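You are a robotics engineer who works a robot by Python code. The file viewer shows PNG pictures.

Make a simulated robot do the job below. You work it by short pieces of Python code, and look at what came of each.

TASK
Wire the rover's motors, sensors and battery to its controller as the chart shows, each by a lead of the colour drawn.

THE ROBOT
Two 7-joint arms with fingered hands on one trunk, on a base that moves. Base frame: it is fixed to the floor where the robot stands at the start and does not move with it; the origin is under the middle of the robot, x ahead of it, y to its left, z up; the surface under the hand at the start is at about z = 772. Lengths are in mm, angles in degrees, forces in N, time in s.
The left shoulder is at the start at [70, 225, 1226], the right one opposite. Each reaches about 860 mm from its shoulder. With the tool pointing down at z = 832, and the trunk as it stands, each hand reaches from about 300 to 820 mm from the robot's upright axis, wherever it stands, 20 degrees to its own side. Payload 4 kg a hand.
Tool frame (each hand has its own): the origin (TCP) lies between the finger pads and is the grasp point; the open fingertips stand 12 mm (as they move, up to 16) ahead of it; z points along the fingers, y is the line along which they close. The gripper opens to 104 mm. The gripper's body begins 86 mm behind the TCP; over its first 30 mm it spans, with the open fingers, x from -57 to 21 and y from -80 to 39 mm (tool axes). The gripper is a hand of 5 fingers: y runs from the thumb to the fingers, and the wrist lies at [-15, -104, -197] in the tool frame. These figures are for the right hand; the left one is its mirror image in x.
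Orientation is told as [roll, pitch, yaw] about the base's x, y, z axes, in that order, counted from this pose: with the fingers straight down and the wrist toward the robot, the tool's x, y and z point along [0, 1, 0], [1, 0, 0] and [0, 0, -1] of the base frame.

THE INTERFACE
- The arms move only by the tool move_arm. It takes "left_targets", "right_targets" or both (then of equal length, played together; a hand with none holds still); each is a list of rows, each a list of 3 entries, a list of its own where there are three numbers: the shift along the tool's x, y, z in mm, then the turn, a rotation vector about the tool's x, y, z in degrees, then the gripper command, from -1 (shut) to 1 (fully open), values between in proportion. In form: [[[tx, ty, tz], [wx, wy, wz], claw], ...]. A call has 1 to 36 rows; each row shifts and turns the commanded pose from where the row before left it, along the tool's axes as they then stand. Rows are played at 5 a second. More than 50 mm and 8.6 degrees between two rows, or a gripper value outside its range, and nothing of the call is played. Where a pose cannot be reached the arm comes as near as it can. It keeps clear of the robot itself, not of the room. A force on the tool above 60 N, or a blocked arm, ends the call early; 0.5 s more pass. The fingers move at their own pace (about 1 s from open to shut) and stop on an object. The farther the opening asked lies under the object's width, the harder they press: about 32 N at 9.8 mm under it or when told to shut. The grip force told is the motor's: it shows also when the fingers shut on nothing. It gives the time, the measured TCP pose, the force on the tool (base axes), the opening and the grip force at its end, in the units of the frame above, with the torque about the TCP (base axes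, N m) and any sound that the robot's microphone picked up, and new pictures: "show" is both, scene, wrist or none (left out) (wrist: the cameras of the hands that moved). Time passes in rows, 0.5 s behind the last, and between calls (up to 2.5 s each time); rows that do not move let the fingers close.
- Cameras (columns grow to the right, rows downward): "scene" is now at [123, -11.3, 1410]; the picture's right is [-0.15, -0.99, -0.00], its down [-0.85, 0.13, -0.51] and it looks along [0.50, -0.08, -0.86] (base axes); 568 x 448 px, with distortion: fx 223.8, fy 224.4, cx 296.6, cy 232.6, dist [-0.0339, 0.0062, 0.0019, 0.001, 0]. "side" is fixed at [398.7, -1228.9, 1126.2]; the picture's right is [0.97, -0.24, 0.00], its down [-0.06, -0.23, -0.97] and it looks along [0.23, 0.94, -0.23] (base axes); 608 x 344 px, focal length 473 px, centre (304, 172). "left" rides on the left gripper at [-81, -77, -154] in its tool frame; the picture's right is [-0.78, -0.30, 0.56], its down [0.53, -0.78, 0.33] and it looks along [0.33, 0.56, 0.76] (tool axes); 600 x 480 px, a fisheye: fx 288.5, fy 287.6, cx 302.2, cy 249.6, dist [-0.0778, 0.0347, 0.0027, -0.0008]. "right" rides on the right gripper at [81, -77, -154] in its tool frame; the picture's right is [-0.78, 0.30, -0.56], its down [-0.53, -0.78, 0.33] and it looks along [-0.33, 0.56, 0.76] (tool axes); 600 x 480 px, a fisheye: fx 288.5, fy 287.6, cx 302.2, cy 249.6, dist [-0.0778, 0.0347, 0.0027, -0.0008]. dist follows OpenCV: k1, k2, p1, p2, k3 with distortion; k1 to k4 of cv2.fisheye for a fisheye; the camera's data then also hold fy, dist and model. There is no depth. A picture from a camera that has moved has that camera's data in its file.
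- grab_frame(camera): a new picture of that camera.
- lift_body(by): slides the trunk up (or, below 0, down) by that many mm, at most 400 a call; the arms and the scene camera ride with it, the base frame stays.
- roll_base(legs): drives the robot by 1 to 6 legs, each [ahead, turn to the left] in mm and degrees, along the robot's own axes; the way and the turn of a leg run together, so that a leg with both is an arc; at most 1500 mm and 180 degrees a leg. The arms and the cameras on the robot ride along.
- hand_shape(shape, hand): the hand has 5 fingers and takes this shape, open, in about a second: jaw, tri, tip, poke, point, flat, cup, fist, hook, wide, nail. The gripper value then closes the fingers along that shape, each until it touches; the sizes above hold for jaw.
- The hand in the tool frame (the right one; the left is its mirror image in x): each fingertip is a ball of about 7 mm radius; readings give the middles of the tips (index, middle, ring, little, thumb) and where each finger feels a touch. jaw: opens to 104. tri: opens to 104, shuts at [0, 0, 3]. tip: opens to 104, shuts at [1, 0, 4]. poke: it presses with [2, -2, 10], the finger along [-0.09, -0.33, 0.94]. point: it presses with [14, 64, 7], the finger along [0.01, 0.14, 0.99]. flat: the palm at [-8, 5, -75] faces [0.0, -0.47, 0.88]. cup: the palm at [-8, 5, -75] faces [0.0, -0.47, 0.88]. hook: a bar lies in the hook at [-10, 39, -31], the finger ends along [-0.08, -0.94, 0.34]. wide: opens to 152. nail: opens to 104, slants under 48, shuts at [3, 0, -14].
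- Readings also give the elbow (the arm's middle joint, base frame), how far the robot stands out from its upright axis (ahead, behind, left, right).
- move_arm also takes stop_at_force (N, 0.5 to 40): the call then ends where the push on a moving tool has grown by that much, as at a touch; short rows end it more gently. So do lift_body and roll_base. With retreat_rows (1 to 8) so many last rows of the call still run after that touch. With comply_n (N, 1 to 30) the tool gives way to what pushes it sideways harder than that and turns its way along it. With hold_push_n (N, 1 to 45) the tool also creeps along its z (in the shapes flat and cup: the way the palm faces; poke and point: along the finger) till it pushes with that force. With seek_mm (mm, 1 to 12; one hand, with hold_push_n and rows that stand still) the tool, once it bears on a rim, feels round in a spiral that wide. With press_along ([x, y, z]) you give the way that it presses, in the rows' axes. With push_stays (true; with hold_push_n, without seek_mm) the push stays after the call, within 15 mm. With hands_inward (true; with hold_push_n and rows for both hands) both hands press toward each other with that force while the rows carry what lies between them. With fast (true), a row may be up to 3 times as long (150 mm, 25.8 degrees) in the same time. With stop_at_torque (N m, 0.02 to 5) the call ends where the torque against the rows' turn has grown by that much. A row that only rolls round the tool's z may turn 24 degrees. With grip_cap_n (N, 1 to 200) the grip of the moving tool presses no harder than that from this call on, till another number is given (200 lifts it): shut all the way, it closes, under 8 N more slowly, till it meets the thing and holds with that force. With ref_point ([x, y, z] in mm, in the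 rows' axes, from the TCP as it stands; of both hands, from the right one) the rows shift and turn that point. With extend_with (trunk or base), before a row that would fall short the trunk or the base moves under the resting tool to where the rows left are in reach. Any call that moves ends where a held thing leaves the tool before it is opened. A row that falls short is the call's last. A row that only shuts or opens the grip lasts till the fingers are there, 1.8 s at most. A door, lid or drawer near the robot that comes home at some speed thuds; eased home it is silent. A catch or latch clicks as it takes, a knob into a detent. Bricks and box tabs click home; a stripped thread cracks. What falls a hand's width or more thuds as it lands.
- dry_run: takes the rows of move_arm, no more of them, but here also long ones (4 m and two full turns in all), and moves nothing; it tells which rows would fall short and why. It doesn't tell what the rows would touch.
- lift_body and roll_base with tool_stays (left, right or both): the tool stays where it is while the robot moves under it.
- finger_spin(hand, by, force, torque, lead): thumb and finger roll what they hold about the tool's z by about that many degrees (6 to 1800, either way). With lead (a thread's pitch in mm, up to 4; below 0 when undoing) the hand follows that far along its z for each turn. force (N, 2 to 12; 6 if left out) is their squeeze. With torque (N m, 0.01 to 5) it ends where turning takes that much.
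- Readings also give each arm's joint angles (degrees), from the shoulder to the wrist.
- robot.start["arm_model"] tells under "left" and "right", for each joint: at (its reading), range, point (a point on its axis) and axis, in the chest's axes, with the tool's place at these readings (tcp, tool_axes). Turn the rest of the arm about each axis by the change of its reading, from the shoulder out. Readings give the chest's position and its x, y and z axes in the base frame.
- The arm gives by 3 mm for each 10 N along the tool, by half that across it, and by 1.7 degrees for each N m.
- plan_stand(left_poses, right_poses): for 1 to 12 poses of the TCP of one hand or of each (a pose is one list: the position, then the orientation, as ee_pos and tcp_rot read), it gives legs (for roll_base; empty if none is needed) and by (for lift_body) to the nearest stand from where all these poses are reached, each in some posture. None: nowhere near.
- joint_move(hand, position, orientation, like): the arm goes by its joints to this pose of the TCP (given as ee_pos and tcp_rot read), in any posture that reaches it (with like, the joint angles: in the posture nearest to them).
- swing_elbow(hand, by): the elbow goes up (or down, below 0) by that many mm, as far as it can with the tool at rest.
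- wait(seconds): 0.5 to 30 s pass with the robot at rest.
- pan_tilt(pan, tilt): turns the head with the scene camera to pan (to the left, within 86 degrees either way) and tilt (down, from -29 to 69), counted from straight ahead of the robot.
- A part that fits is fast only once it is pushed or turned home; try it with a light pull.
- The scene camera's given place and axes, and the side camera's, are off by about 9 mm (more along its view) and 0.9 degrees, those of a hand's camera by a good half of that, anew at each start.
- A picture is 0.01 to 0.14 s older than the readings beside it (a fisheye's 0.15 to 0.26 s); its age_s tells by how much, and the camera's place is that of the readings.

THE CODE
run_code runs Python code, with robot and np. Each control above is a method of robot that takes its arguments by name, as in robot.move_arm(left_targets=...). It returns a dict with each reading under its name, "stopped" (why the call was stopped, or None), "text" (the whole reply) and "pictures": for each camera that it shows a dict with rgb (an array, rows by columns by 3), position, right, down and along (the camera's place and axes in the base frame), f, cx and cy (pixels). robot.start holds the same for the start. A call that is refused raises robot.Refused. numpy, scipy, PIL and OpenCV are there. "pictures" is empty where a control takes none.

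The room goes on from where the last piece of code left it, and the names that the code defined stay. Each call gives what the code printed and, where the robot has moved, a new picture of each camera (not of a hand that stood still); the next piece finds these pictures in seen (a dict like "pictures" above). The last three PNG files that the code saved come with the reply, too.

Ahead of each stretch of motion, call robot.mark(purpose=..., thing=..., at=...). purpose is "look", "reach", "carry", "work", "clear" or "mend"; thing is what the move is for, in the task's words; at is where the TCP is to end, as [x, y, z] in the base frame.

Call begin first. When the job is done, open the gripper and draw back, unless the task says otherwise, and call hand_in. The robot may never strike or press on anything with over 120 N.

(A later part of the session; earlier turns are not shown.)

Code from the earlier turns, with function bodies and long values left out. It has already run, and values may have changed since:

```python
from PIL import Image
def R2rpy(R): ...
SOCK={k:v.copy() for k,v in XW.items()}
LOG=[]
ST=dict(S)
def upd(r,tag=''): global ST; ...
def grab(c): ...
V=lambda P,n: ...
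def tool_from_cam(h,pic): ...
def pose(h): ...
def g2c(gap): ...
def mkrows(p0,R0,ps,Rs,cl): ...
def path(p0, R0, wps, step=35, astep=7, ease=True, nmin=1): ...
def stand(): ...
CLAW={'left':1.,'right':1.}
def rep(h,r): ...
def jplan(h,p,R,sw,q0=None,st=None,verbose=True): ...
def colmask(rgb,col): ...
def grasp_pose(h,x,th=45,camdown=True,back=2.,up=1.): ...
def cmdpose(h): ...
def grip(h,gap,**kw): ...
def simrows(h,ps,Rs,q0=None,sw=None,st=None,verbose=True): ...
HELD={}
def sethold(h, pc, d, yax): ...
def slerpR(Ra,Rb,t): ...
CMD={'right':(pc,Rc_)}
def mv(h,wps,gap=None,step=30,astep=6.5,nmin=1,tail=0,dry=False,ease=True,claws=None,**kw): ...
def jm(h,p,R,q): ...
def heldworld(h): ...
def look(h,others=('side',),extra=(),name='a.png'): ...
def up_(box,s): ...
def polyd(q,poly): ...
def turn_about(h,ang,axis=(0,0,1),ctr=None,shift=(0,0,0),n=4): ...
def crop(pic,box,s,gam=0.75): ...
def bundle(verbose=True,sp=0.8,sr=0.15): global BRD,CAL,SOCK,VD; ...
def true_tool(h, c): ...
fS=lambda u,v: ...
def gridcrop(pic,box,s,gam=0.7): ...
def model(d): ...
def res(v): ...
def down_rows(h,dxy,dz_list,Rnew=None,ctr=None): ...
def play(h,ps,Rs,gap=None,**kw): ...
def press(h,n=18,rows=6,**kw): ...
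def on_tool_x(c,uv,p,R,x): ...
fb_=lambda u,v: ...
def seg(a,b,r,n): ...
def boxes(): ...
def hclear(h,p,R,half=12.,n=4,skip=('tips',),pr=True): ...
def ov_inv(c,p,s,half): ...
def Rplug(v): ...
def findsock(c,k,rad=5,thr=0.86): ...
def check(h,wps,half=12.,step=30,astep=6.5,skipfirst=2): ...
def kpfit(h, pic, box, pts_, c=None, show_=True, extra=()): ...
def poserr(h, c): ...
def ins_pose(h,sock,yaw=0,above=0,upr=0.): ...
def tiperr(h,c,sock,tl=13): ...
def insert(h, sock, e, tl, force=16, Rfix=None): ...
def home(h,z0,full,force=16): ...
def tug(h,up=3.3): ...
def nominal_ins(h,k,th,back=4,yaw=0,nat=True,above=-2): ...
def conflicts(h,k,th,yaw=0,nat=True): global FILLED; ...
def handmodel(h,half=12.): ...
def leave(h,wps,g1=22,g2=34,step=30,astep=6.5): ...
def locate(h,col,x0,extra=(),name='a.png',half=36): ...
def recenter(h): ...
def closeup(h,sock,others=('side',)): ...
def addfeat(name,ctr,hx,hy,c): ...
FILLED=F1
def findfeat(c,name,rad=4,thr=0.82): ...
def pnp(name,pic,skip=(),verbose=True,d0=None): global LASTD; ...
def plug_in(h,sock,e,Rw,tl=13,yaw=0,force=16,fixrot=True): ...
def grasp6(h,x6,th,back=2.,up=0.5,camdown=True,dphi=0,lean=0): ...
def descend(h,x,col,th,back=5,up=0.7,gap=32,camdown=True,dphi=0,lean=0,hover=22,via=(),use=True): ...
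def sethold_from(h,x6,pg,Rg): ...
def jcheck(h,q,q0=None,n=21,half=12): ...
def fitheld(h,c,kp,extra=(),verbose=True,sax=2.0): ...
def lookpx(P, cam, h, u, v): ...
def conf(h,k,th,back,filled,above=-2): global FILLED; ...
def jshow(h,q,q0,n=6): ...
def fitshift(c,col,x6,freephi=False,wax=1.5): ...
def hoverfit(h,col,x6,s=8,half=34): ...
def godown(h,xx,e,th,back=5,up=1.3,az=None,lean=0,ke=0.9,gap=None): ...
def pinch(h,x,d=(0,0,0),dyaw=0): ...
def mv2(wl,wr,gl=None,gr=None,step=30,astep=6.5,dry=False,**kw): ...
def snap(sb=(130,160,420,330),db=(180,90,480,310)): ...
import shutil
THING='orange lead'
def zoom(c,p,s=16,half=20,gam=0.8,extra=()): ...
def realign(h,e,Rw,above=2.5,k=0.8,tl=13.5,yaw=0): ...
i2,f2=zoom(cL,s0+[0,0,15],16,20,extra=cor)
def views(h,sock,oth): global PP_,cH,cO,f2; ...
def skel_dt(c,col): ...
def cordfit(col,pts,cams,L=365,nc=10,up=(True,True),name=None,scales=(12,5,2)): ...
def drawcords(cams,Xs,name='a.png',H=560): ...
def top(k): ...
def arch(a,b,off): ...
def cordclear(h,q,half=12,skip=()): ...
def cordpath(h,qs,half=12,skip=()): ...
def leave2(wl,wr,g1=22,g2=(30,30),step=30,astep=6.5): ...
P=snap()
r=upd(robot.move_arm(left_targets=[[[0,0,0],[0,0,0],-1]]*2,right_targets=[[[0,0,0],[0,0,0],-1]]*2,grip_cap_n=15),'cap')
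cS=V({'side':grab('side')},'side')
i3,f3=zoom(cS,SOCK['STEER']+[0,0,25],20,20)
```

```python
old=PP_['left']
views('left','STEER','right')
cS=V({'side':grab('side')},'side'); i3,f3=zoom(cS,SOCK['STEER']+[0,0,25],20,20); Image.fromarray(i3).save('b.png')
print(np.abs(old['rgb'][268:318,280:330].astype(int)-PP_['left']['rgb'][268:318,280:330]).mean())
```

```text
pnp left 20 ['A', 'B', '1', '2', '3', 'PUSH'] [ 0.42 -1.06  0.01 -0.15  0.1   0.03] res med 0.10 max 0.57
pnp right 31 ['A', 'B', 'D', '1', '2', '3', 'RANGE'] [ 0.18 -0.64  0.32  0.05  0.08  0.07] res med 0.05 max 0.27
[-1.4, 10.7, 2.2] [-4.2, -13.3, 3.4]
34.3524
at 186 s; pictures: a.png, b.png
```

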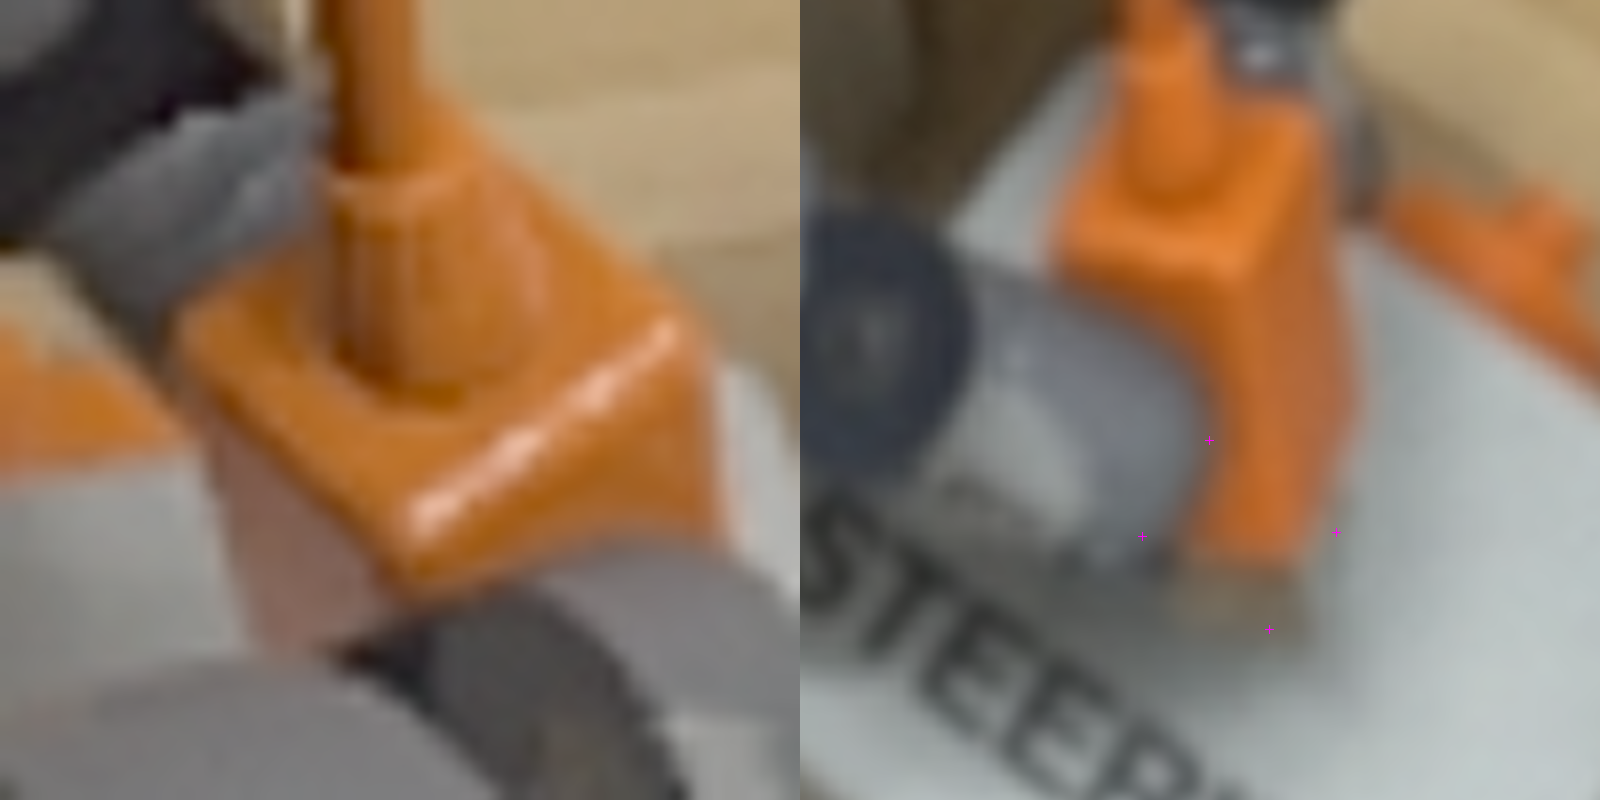

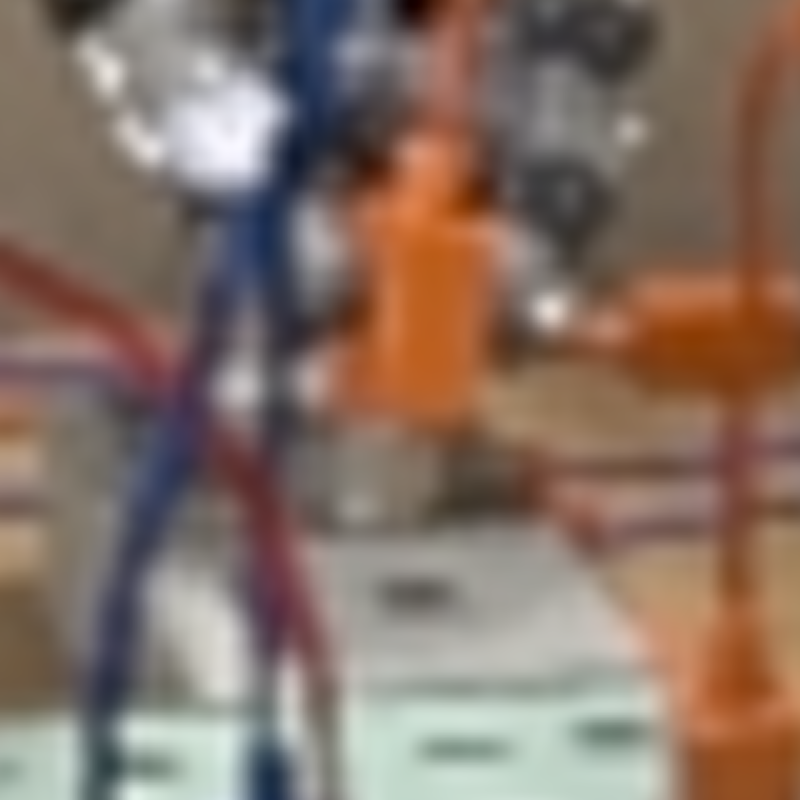

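```python
h='left'; H0=HELD[h]
ex=[(cO,f2(355,380),(-13.5,-7.5,7.3),0.5),(cO,f2(490,205),(-13.5,7.5,7.3),0.5),(cO,f2(206,255),(-13.5,-7.5,-7.3),0.5),(cO,f2(345,78),(-13.5,7.5,-7.3),0.5),(cO,f2(572,385),(13.5,7.5,7.3),0.4),(cO,f2(440,562),(13.5,-7.5,7.3),0.4)]
for it in range(3): kpfit(h,old,(280,268),[(190,290),(590,215),(682,562),(290,652),(440,400),(455,335),None],c=cH,extra=ex,show_=(it==2))
e1,Rw1=tiperr(h,cH,'STEER',13.5); H1=HELD[h]; shutil.copy('k.png','k1.png')
ex=[(cO,f2(440,285),(-13.5,-7.5,7.3),0.5),(cO,f2(528,105),(-13.5,7.5,7.3),0.5),(cO,f2(245,250),(-13.5,-7.5,-7.3),0.5),(cO,f2(565,400),(13.5,7.5,7.3),0.6),(cO,f2(500,570),(13.5,-7.5,7.3),0.4)]
for it in range(3): kpfit(h,PP_['left'],(280,268),[(165,330),(440,85),(705,325),(410,575),(432,300),(385,150),None],c=cH,extra=ex,show_=(it==2))
e2,Rw2=tiperr(h,cH,'STEER',13.5); H2=HELD[h]
```

```text
held change [-0.44 -1.94  1.06  3.15 -7.3   2.98] res [ 1.3  0.7 -1.4  0.9 -0.9  1.2  0.5 -0.2 -0.4  3.6  0.9 -2.4 -0.5 -1.4  0.3 -2.2 -0.1  0.   0.3  0.1  0.1  0.3  0.8 -0.8]
held [ 0.07 -2.74  5.29] [0.63 0.05 0.78] [-0.07  1.   -0.  ]
held change [-0.14 -0.06  0.08  0.09 -0.3  -0.01] res [ 1.4  0.6 -1.3  0.9 -0.8  1.2  0.5 -0.2 -0.3  3.6  0.8 -2.4 -0.7 -1.5  0.2 -2.2 -0.2 -0.   0.2  0.1  0.2  0.4  0.8 -0.7]
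held [-0.08 -2.81  5.23] [0.62 0.05 0.78] [-0.08  1.    0.  ]
held change [-0.02 -0.01  0.01  0.   -0.03 -0.  ] res [ 1.4  0.6 -1.3  0.9 -0.8  1.2  0.5 -0.2 -0.3  3.6  0.8 -2.4 -0.7 -1.5  0.2 -2.2 -0.2 -0.   0.2  0.1  0.2  0.4  0.8 -0.6]
held [-0.09 -2.82  5.23] [0.62 0.05 0.78] [-0.08  1.    0.  ]
tip-socket [ 0.88 -4.88  9.08] axis [ 0.05 -0.14 -0.99] yaw -3.1
held change [ -1.84   0.16   2.49 -25.53  -4.62 -17.1 ] res [-0.5 -0.2  0.8  2.7  0.   0.7 -0.3 -2.4 -0.2  3.2  1.3  0.5  0.4 -2.4 -1.3 -0.4  0.6 -1.   0.2  0.5  0.5 -0.3]
held [-3.19 -2.89  5.35] [ 0.51 -0.23  0.83] [ 0.44  0.9  -0.02]
held change [-0.12 -0.13  0.05 -0.08 -0.31 -0.27] res [-0.5 -0.1  0.8  2.7  0.1  0.4 -0.2 -2.4 -0.2  3.1  1.1  0.4  0.3 -2.6 -1.4 -0.5  0.5 -1.   0.2  0.6  0.6 -0.2]
held [-3.35 -2.96  5.29] [ 0.5  -0.23  0.83] [ 0.45  0.89 -0.02]
held change [-0.02 -0.02  0.01  0.   -0.04 -0.03] res [-0.5 -0.1  0.8  2.6  0.1  0.4 -0.2 -2.4 -0.2  3.1  1.1  0.4  0.3 -2.7 -1.4 -0.5  0.5 -1.   0.2  0.6  0.6 -0.2]
held [-3.38 -2.98  5.27] [ 0.5  -0.23  0.84] [ 0.45  0.89 -0.02]
tip-socket [ -6.83 -10.59  12.86] axis [-0.23 -0.26 -0.94] yaw 19.7
at 186 s; pictures: k1.png, k.png
```

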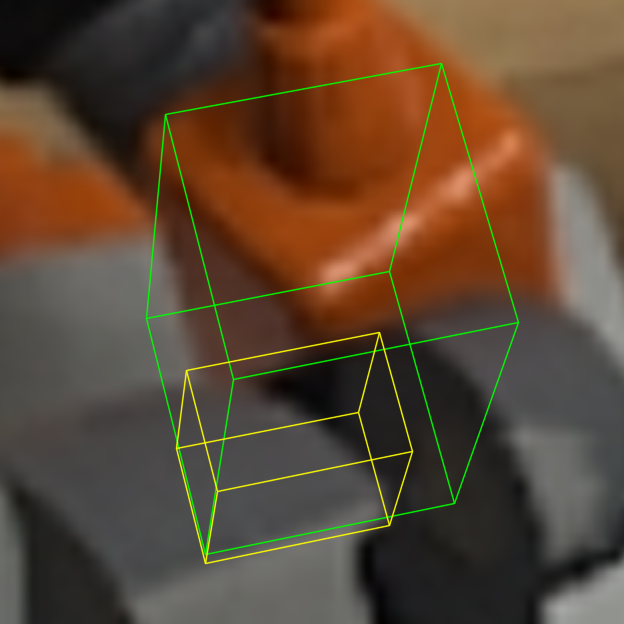

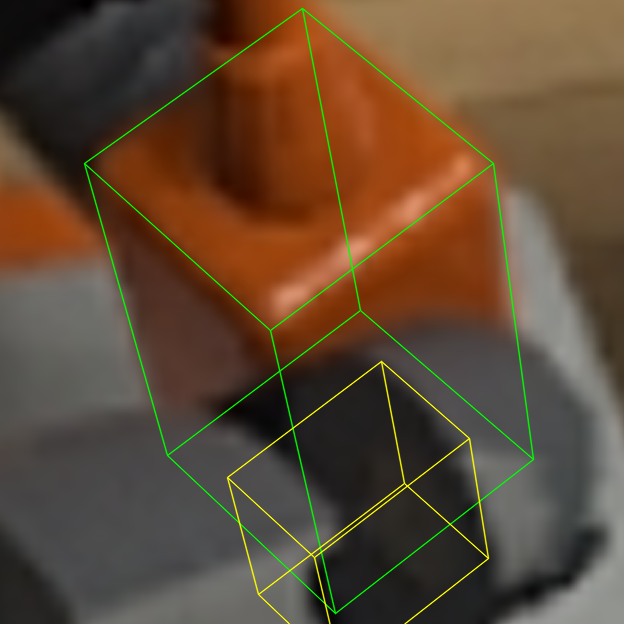

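```python
a=np.radians(33.5); sethold(h,[-0.6,-1.6,5.3],[np.sin(a),0,np.cos(a)],[0,1,0])
e,Rw=tiperr(h,cH,'STEER',13.5)
p,R=CMD[h]; d=np.array([0,0,-1.]); y=np.array([1.,0,0]); Q=np.array([d,y,np.cross(d,y)]).T@Rw.T
tip=p+R@(HELD[h][0]+HELD[h][1][:,0]*27); pn=tip+Q@(p-tip)-[e[0],e[1],e[2]-5]; print(pn,R2rpy(Q@R))
o=mv(h,[(pn,Q@R)],step=4,dry=True)
robot.mark(purpose='mend',thing=THING,at=pn.tolist())
r=mv(h,[(pn,Q@R)],step=4,grip_cap_n=8); ims=[crop(grab(h),(275,263,335,323),6,0.7)]; print(r['left_fingertips'][0],r['left_fingertips'][4])
for i in range(3):
    r=upd(robot.wait(seconds=0.5),'wait'); print(r['t'],r['left_fingertips'][0],r['left_fingertips'][4],r['left_finger_force'],r['right_fingertips'][4])
    ims.append(crop(grab(h),(275,263,335,323),6,0.7))
Image.fromarray(np.hstack(ims)).save('b.png')
```

```text
tip-socket [ 0.82 -7.69  9.82] axis [ 0.   -0.23 -0.97] yaw -0.1
[585.7  -37.84 845.22] [-33.34   0.02   0.06]
n 4 ok True end [-23.  51. -12. 111.  57. -27.  25.] sw 52 clear min [123.  61.] end [123.  69.] maxstep 15.0 min|j6| 22.0
every row is in reach
t 187.6 stop: None | pos [587.  -38.7 844.3] rpy [-33.3  -0.1  -0.1] F [-0.2, -0.3, -1.1] gap 10.0 7.8
   q [-23.0, 49.2, -11.1, 111.0, 57.9, -28.1, 23.0] sw 51 clear 123/74 chest z 1308.6
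    left_touch : [[-0.7, 7.4, 4.2], None, None, None, [-0.4, -9.3, 3.6]]
    right_touch : [[1.2, 5.2, 3.8], None, None, None, [2.3, -10.1, 2.7]]
    left joints allow a turn about the tool's z of : [10.0, -100.0]
[-0.7, 10.3, 4.0] [-2.5, -15.3, 3.5]
188.5 [-0.7, 10.3, 4.0] [-2.5, -15.3, 3.5] 7.8 [1.9, -15.2, 2.9]
189.0 [-0.7, 10.3, 4.0] [-2.5, -15.3, 3.5] 8.1 [1.9, -15.2, 2.9]
189.5 [-0.7, 10.3, 4.0] [0.2, -15.4, 3.2] 8.3 [1.9, -15.2, 2.9]
at 190 s; pictures: scene, left, side, b.png
```

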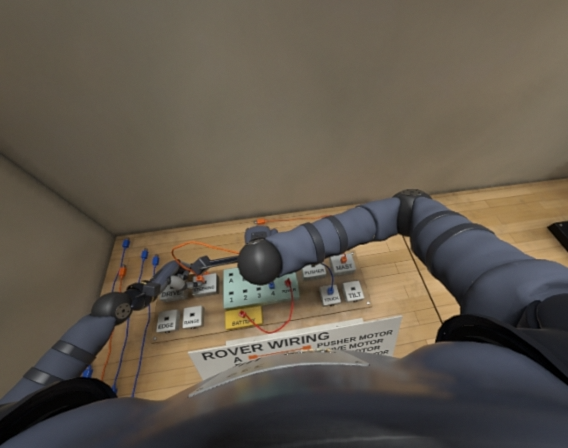

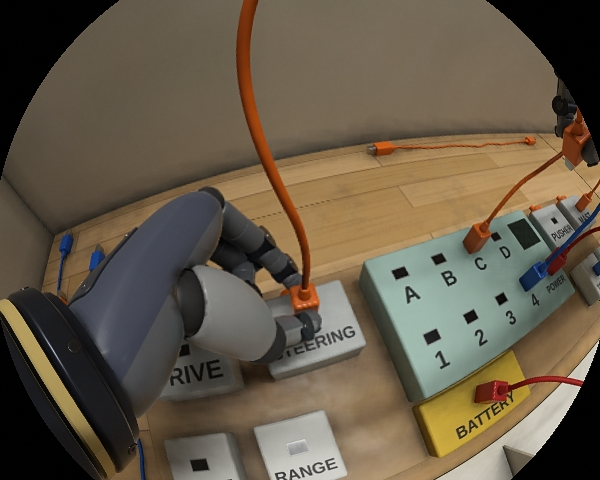

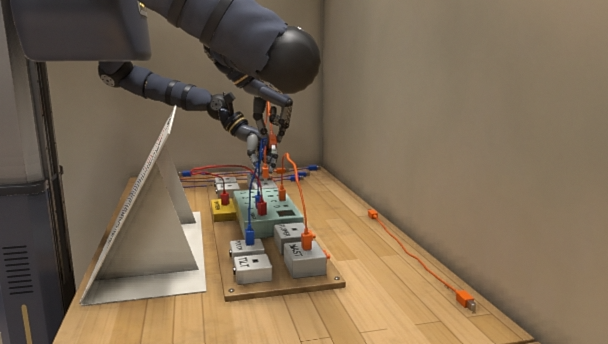

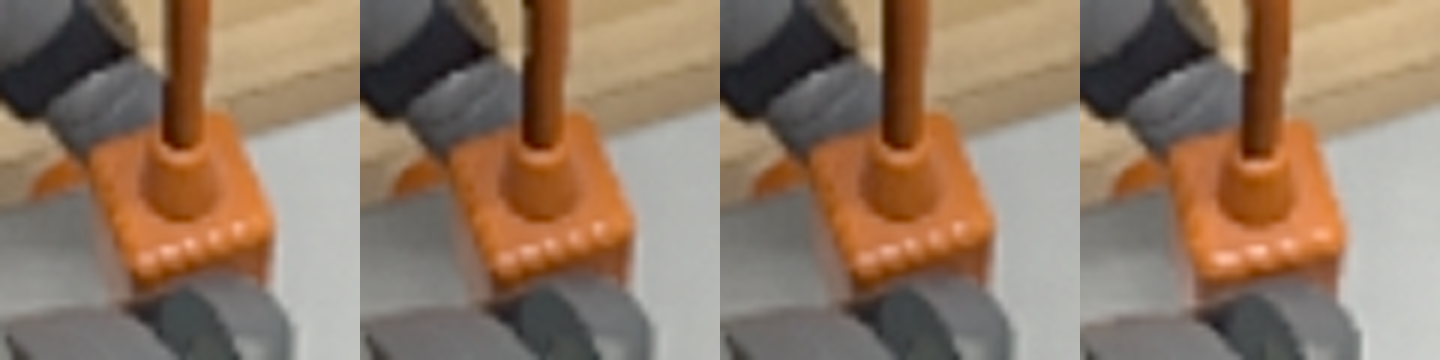

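```python
views('left','STEER','right')
cS=V({'side':grab('side')},'side'); s0=SOCK['STEER']; i3,f3=zoom(cS,s0+[0,0,15],20,20,extra=[s0]); Image.fromarray(i3).save('b.png')
```

```text
pnp left 25 ['A', 'B', 'D', '1', '2', '3', 'PUSH', 'EDGE'] [-0.86 -1.16  0.56 -0.16  0.15 -0.04] res med 0.09 max 0.73
pnp right 30 ['A', 'B', 'D', '1', '2', '3', 'RANGE'] [ 0.17 -0.64  0.35  0.05  0.09  0.07] res med 0.05 max 0.26
[-0.7, 10.3, 4.0] [0.2, -15.4, 3.2]
at 190 s; pictures: a.png, b.png
```

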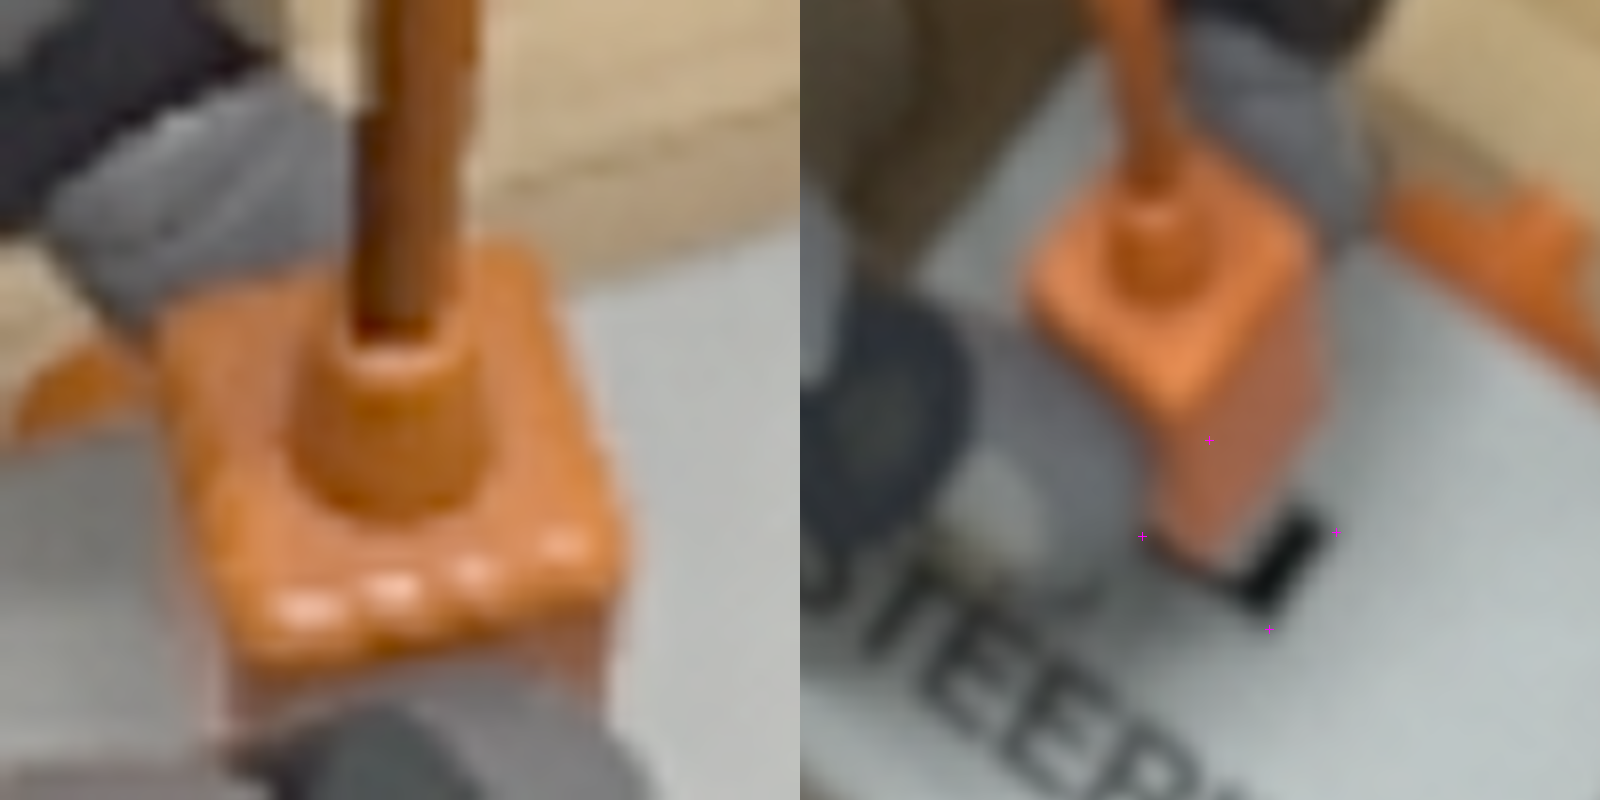

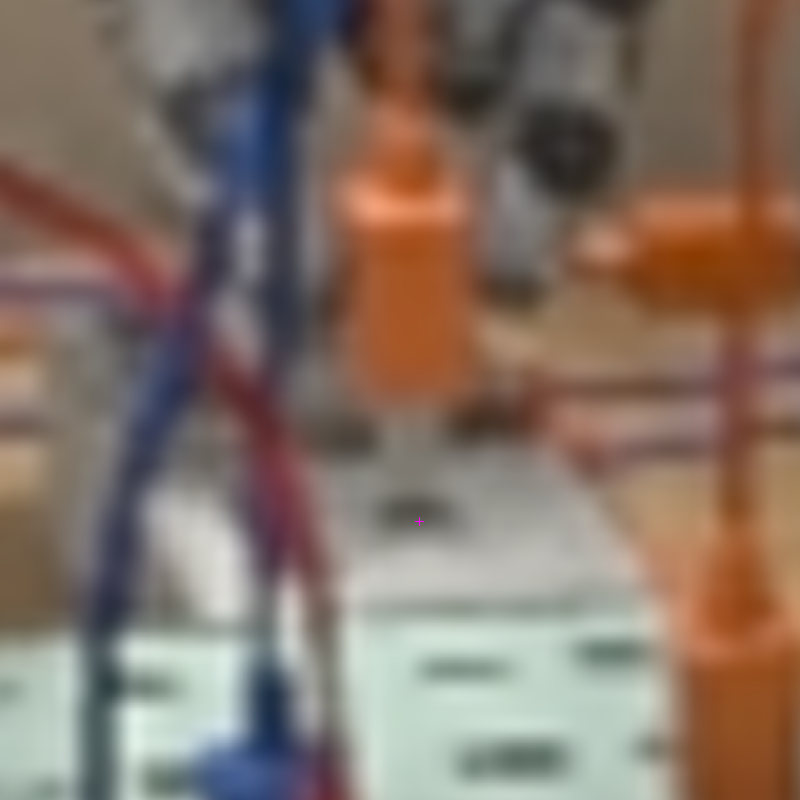

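```python
ex=[(cO,f2(375,435),(-13.5,-7.5,7.3),0.5),(cO,f2(520,245),(-13.5,7.5,7.3),0.5),(cO,f2(215,285),(-13.5,-7.5,-7.3),0.5),(cO,f2(380,125),(-13.5,7.5,-7.3),0.5),(cO,f2(533,405),(13.5,7.5,7.3),0.4),(cO,f2(405,578),(13.5,-7.5,7.3),0.4),(cS,f3(412,385),(13.5,0,0),0.7)]
for it in range(2): kpfit(h,PP_[h],(280,268),[(140,310),(535,230),(635,592),(240,685),(392,425),(398,322),None],c=cH,extra=ex,show_=(it==1))
e,Rw=tiperr(h,cH,'STEER',13.5)
def seat(h,sock,e,tl=13.5,f0=5,force=16,up=3.8):
    z0=pose(h)[0][2]; full=e[2]+tl; dz=[]; left=full+1
    while left>0.1: s=min(left,2); dz.append(s); left-=s
    robot.mark(purpose='work',thing=THING,at=(CMD[h][0]-[0,0,full]).tolist())
    r=play(h,*down_rows(h,-e[:2],dz),stop_at_force=f0); dep=z0-pose(h)[0][2]-e[2]; print('   tip in %.1f of %.1f'%(dep,tl))
    if dep<4: return False
    r=press(h,force,7,grip_cap_n=32); print('   total %.1f of %.1f'%(z0-pose(h)[0][2],full))
    if any('heard' in x_[1] for x_ in LOG[-2:]):
        r=tug(h,up); FILLED.add(sock); return True
    return False
if np.hypot(*e[:2])<3.5: ok=seat(h,'STEER',e*[.8,.8,1]); print(ok)
P=look(h,('right','side'),[SOCK['STEER']])
```

```text
held change [ 1.73 -0.89 -1.48  3.87  2.87  1.  ] res [ 2.4  0.4 -0.4  0.7 -0.7 -1.2  0.9 -2.6  0.   2.2  0.4  0.4 -0.4 -2.3 -0.8 -0.   1.  -0.2 -1.7 -1.2  0.2  0.9  0.2 -1.   0.1  1. ]
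held [ 1.58 -2.49  5.93] [0.59 0.02 0.81] [-0.07  1.    0.02]
held change [ 0.13  0.02 -0.03  0.03  0.13 -0.07] res [ 2.4  0.4 -0.4  0.8 -0.8 -1.1  0.9 -2.5  0.   2.3  0.4  0.5 -0.3 -2.3 -0.8  0.1  1.1 -0.2 -1.6 -1.1  0.1  0.9  0.1 -1.   0.1  1.1]
held [ 1.69 -2.46  6.01] [0.59 0.02 0.8 ] [-0.06  1.    0.03]
tip-socket [0.14 2.21 2.5 ] axis [ 0.02  0.05 -1.  ] yaw -4.1
t 192.0 stop: stopped in row 9 (left hand): the force on the tool changed by as much as was asked; the commanded pose now lies on the row's line, as far along as the tool got | pos [585.7 -39.5 831.3] rpy [-33.4   0.   -0. ] F [0.6, -0.2, 2.1] gap 12.4 8.1
   q [-22.1, 48.4, -12.8, 108.8, 58.5, -26.8, 21.3] sw 51 clear 122/77 chest z 1308.6
    left_touch : [[-1.4, 8.7, 3.5], None, None, None, [-0.7, -7.1, 2.9]]
    right_touch : [[2.3, 6.0, 4.4], None, None, None, [0.1, -10.0, 2.8]]
    left joints allow a turn about the tool's z of : [10.0, -100.0]
    stopped in row 9 (left hand) : the force on the tool changed by as much as was asked; the commanded pose now lies on the row's line, as far along as the tool got
   tip in 10.4 of 13.5
t 193.9 stop: None | pos [586.3 -40.7 826.2] rpy [-33.5  -0.5  -0. ] F [-3.8, 0.8, 12.2] gap 8.9 31.6
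   q [-21.7, 48.4, -13.9, 107.5, 59.7, -25.3, 19.7] sw 51 clear 122/78 chest z 1308.7
    left_mean force : [-2.38, 0.85, 11.99]
    left_touch : [[-1.1, 9.2, 2.7], None, None, None, [-2.4, -7.5, 2.2]]
    right_mean force : [-0.09, 0.03, -0.13]
    right_touch : [[1.8, 6.5, 4.0], None, None, None, [1.3, -9.9, 2.7]]
    left joints allow a turn about the tool's z of : [0.0, -150.0]
   sank 5.1 cmd [585.55 -39.73 821.17]
   total 18.1 of 16.0
False
at 194 s; pictures: scene, left, side, k.png, a.png
```

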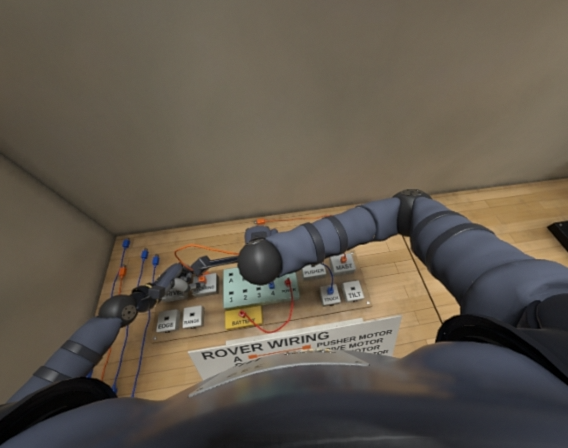

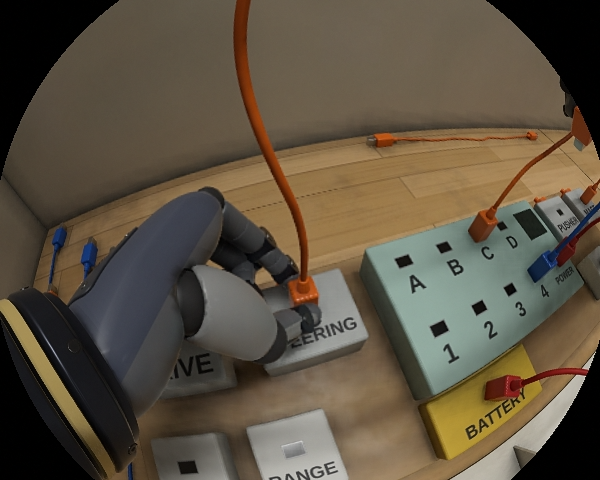

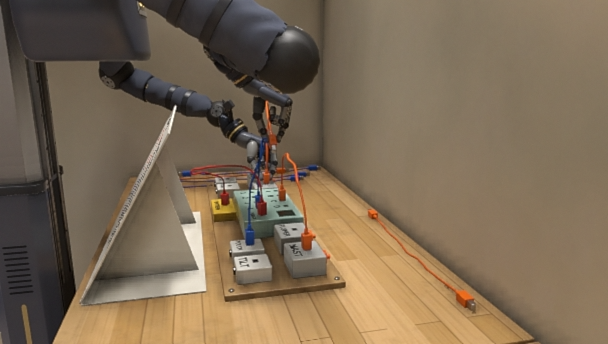

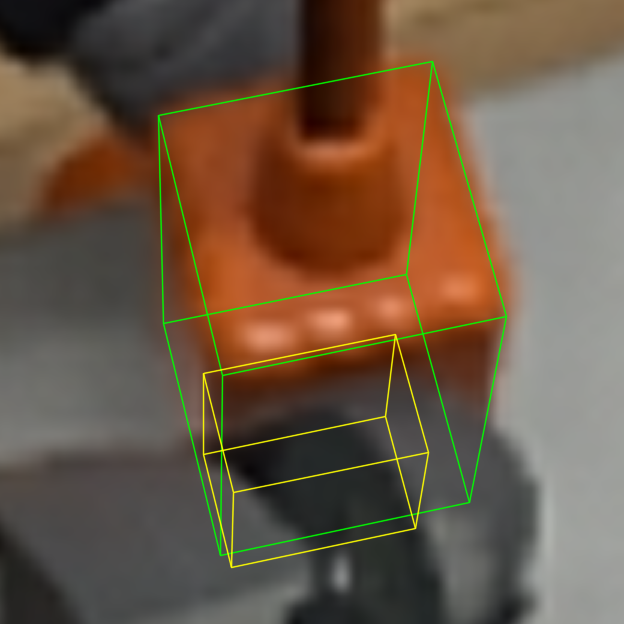

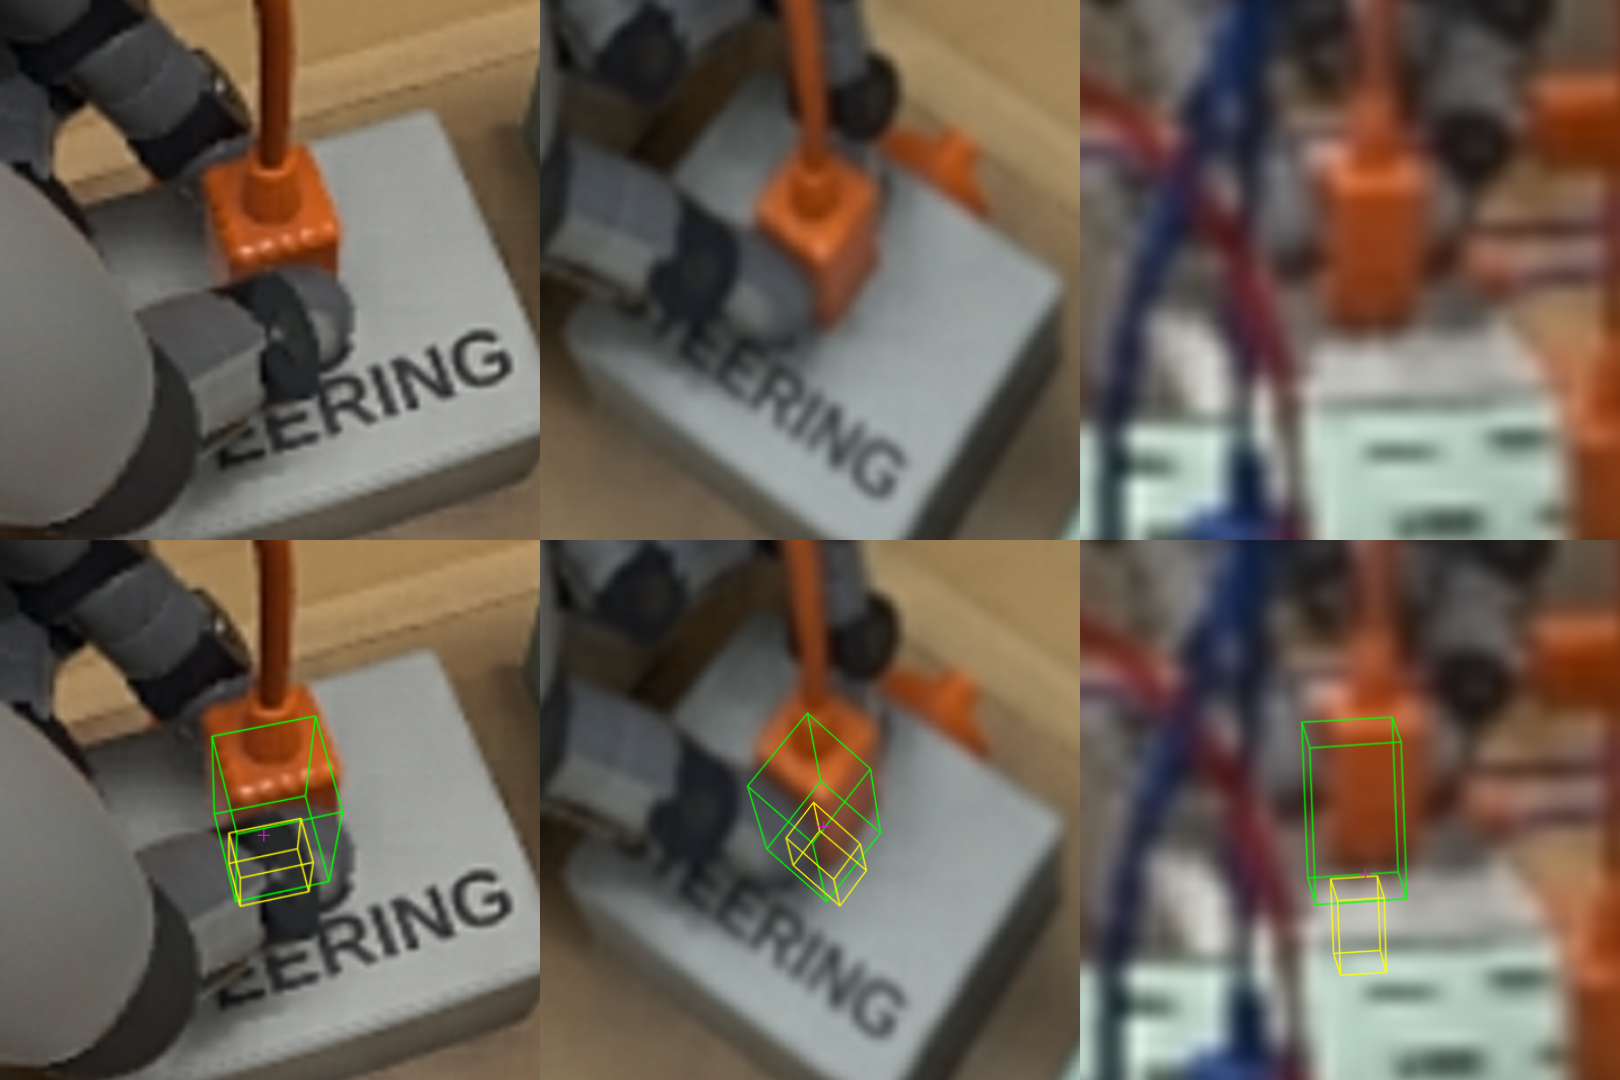

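```python
robot.mark(purpose='work',thing=THING,at=(pose(h)[0]-[0,0,2.5]).tolist())
r=press(h,21,6)
if 'heard' in r: r=tug(h,4.0); FILLED.add('STEER')
P=look(h,('right','side'),[SOCK['STEER']])
```

```text
t 195.4 stop: None | pos [585.8 -39.4 823.4] rpy [-33.7  -0.7   0. ] F [-6.4, 3.8, 20.5] gap 8.9 31.8
   q [-21.1, 48.4, -14.6, 106.6, 60.6, -24.4, 18.8] sw 51 clear 124/78 chest z 1308.2
    left_mean force : [-5.68, 2.68, 18.59]
    left_touch : [[-1.7, 8.5, 3.2], None, None, None, [-2.5, -7.4, 2.1]]
    right_mean force : [-0.09, 0.21, 0.16]
    right_touch : [[1.4, 6.2, 4.3], None, None, None, [0.6, -9.8, 3.3]]
    left joints allow a turn about the tool's z of : [0.0, -110.0]
   sank 2.8 cmd [585.35 -39.84 814.18]
at 195 s; pictures: scene, side, a.png
```

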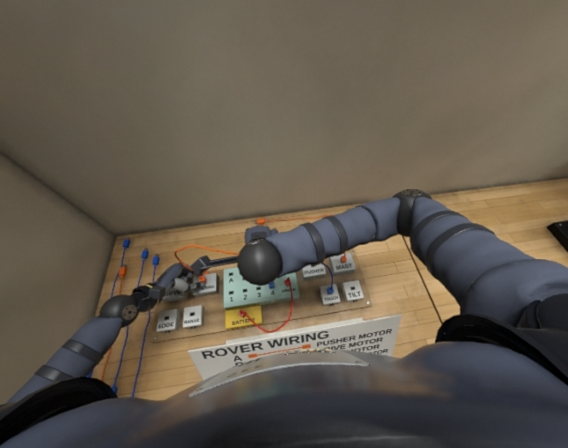

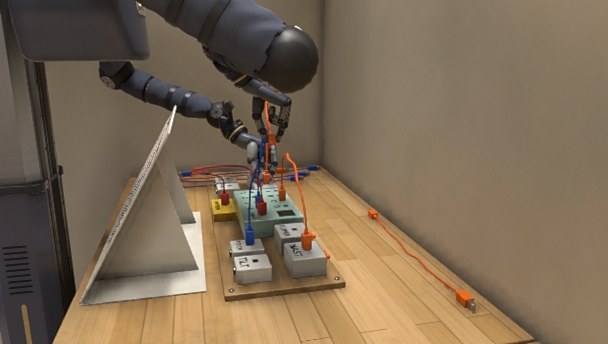

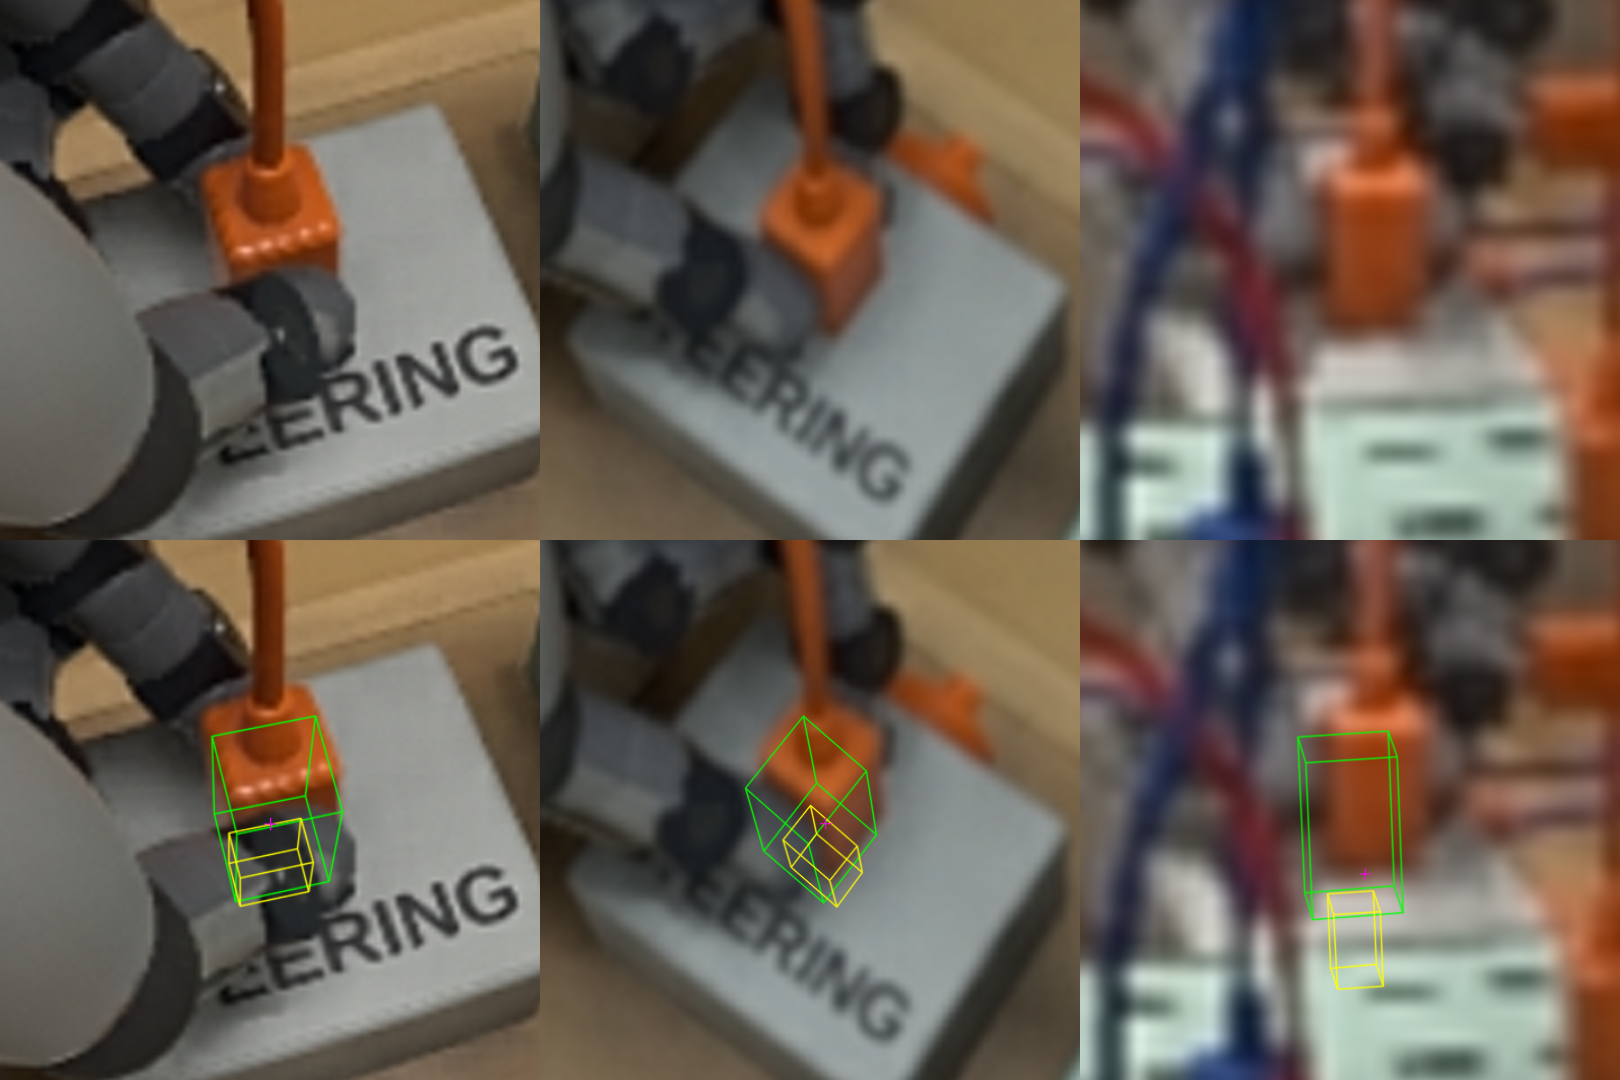

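```python
def press_shift(h,dxy,n=16,rows=6,**kw):
    p,R=CMD[h]; d=(R.T@np.array([0,0,-1.])).round(4).tolist(); z0=pose(h)[0][2]; s=(R.T@np.array([dxy[0],dxy[1],0.])/2).round(3).tolist()
    r=upd(robot.move_arm(**{h+'_targets':[[s,[0,0,0],CLAW[h]]]*2+[[[0,0,0],[0,0,0],CLAW[h]]]*(rows-2)},hold_push_n=n,press_along=d,**kw),'press'); CMD[h]=cmdpose(h); rep(h,r)
    print('   sank %.1f'%(z0-pose(h)[0][2]),'cmd',CMD[h][0]); return r
r=press_shift(h,[-2.6,1.0],17,7)
if 'heard' in r: r=tug(h,4.5); FILLED.add('STEER')
P=look(h,('right','side'),[SOCK['STEER']])
```

```text
t 197.1 stop: None | pos [585.7 -38.9 824.7] rpy [-33.8  -0.8   0.1] F [-0.8, -0.5, 16.5] gap 8.9 31.7
   q [-21.6, 48.6, -14.5, 106.8, 60.8, -23.9, 18.7] sw 52 clear 123/77 chest z 1306.9
    left_mean force : [-1.61, 0.48, 16.4]
    left_touch : [[-1.7, 8.8, 3.1], None, None, None, [-2.2, -6.7, 1.8]]
    right_mean force : [0.05, -0.1, 0.0]
    right_touch : [[1.8, 6.2, 4.0], None, None, None, [3.9, -10.1, 2.8]]
    left joints allow a turn about the tool's z of : [0.0, -110.0]
   sank -1.3 cmd [582.74 -38.87 815.31]
at 198 s; pictures: scene, side, a.png
```

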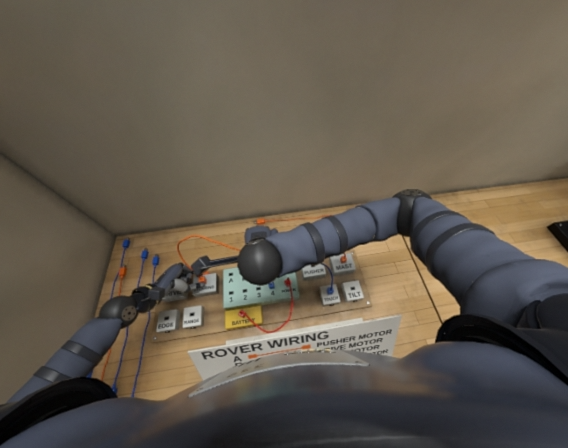

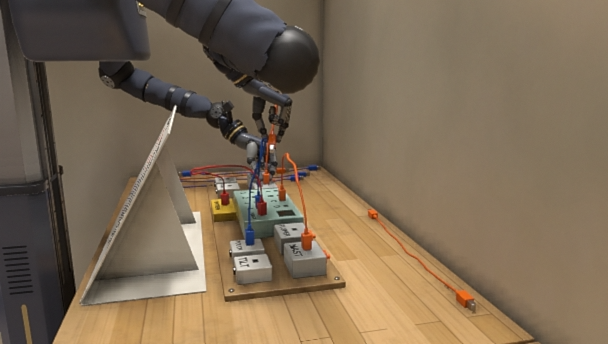

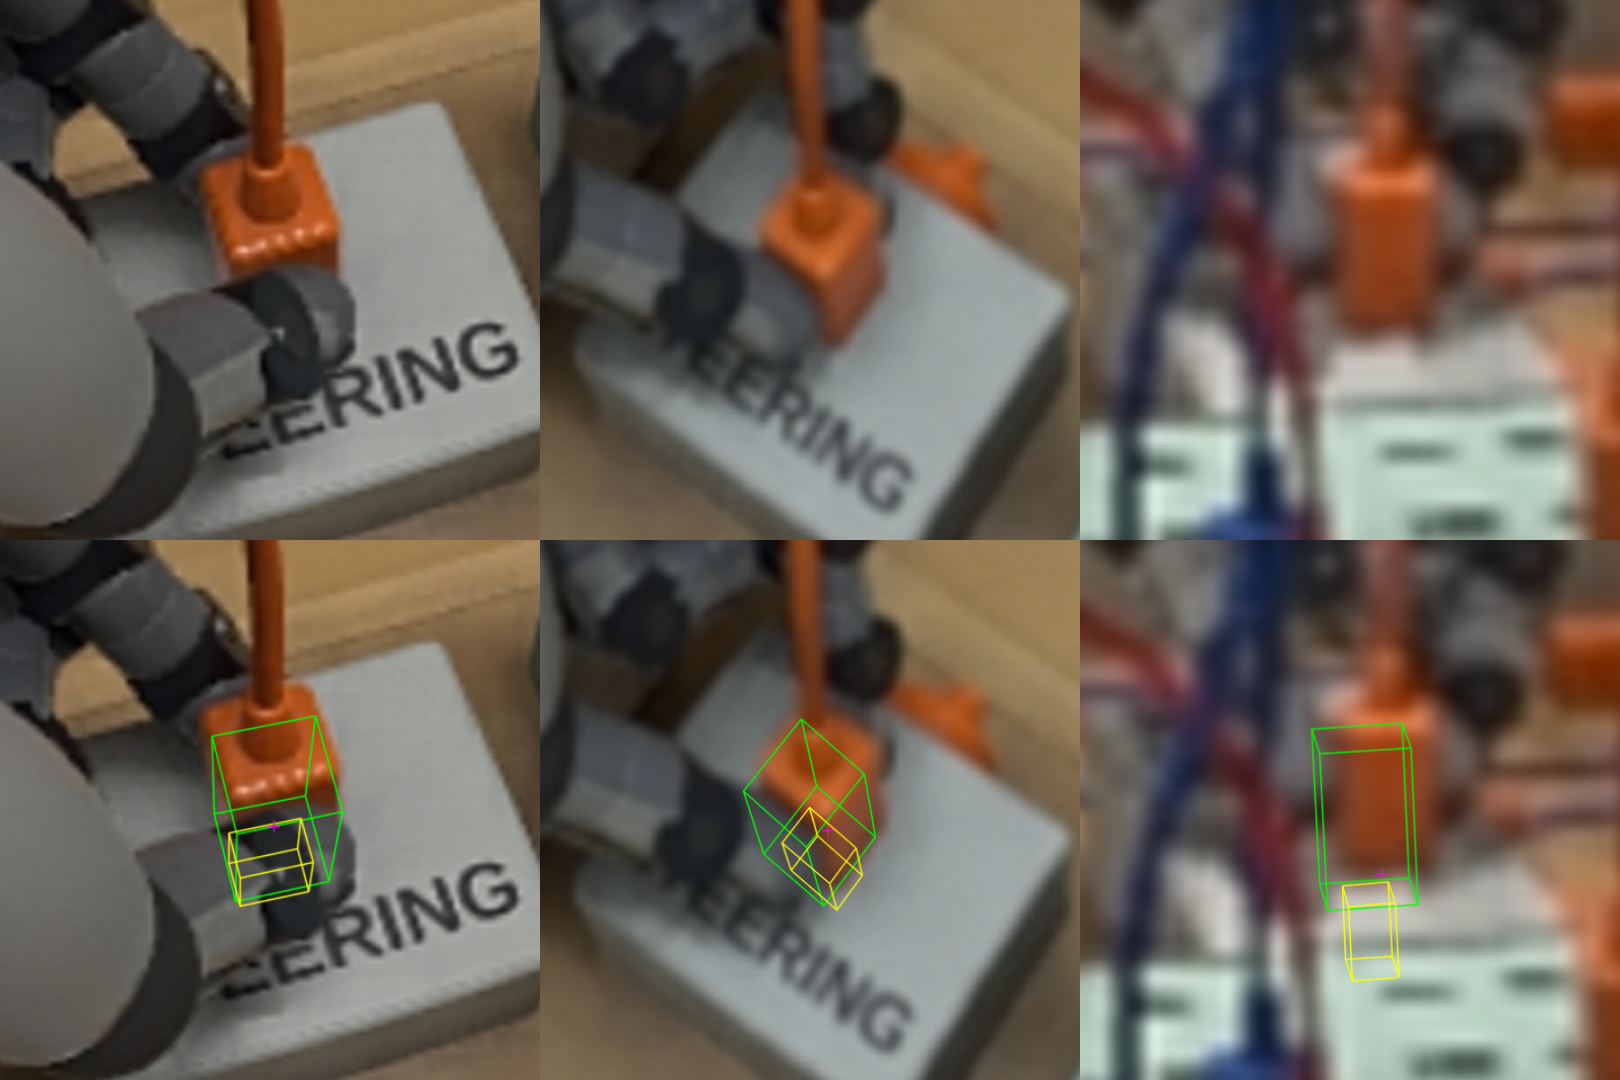

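```python
views('left','STEER','right')
cS=V({'side':grab('side')},'side'); i3,f3=zoom(cS,s0+[0,0,15],20,20,extra=[s0,s0+[0,0,27]]); i4,f4=zoom(cS,SOCK['C']+[0,0,15],20,20,extra=[SOCK['C'],SOCK['C']+[0,0,27]]); Image.fromarray(np.hstack([i3,i4])).save('b.png')
print([ (t,r_['t'],r_['heard']) for t,r_ in LOG if 'heard' in r_]); print(ST['left_torque'])
```

```text
pnp left 24 ['A', 'B', 'D', '1', '2', '3', 'PUSH'] [-0.5  -0.74  1.29 -0.15  0.09  0.04] res med 0.10 max 0.87
pnp right 30 ['A', 'B', 'D', '1', '2', '3', 'RANGE'] [-0.42 -0.43 -0.43 -0.02  0.07  0.12] res med 0.04 max 0.29
[-1.5, 8.9, 3.1] [-2.2, -10.8, 1.8]
[('press', 33.4, 'snap'), ('press', 59.0, 'snap'), ('press', 78.9, 'snap'), ('press', 103.4, 'snap'), ('press', 143.0, 'snap'), ('press', 149.8, 'snap')]
[-0.04, -0.11, 0.01]
at 198 s; pictures: a.png, b.png
```

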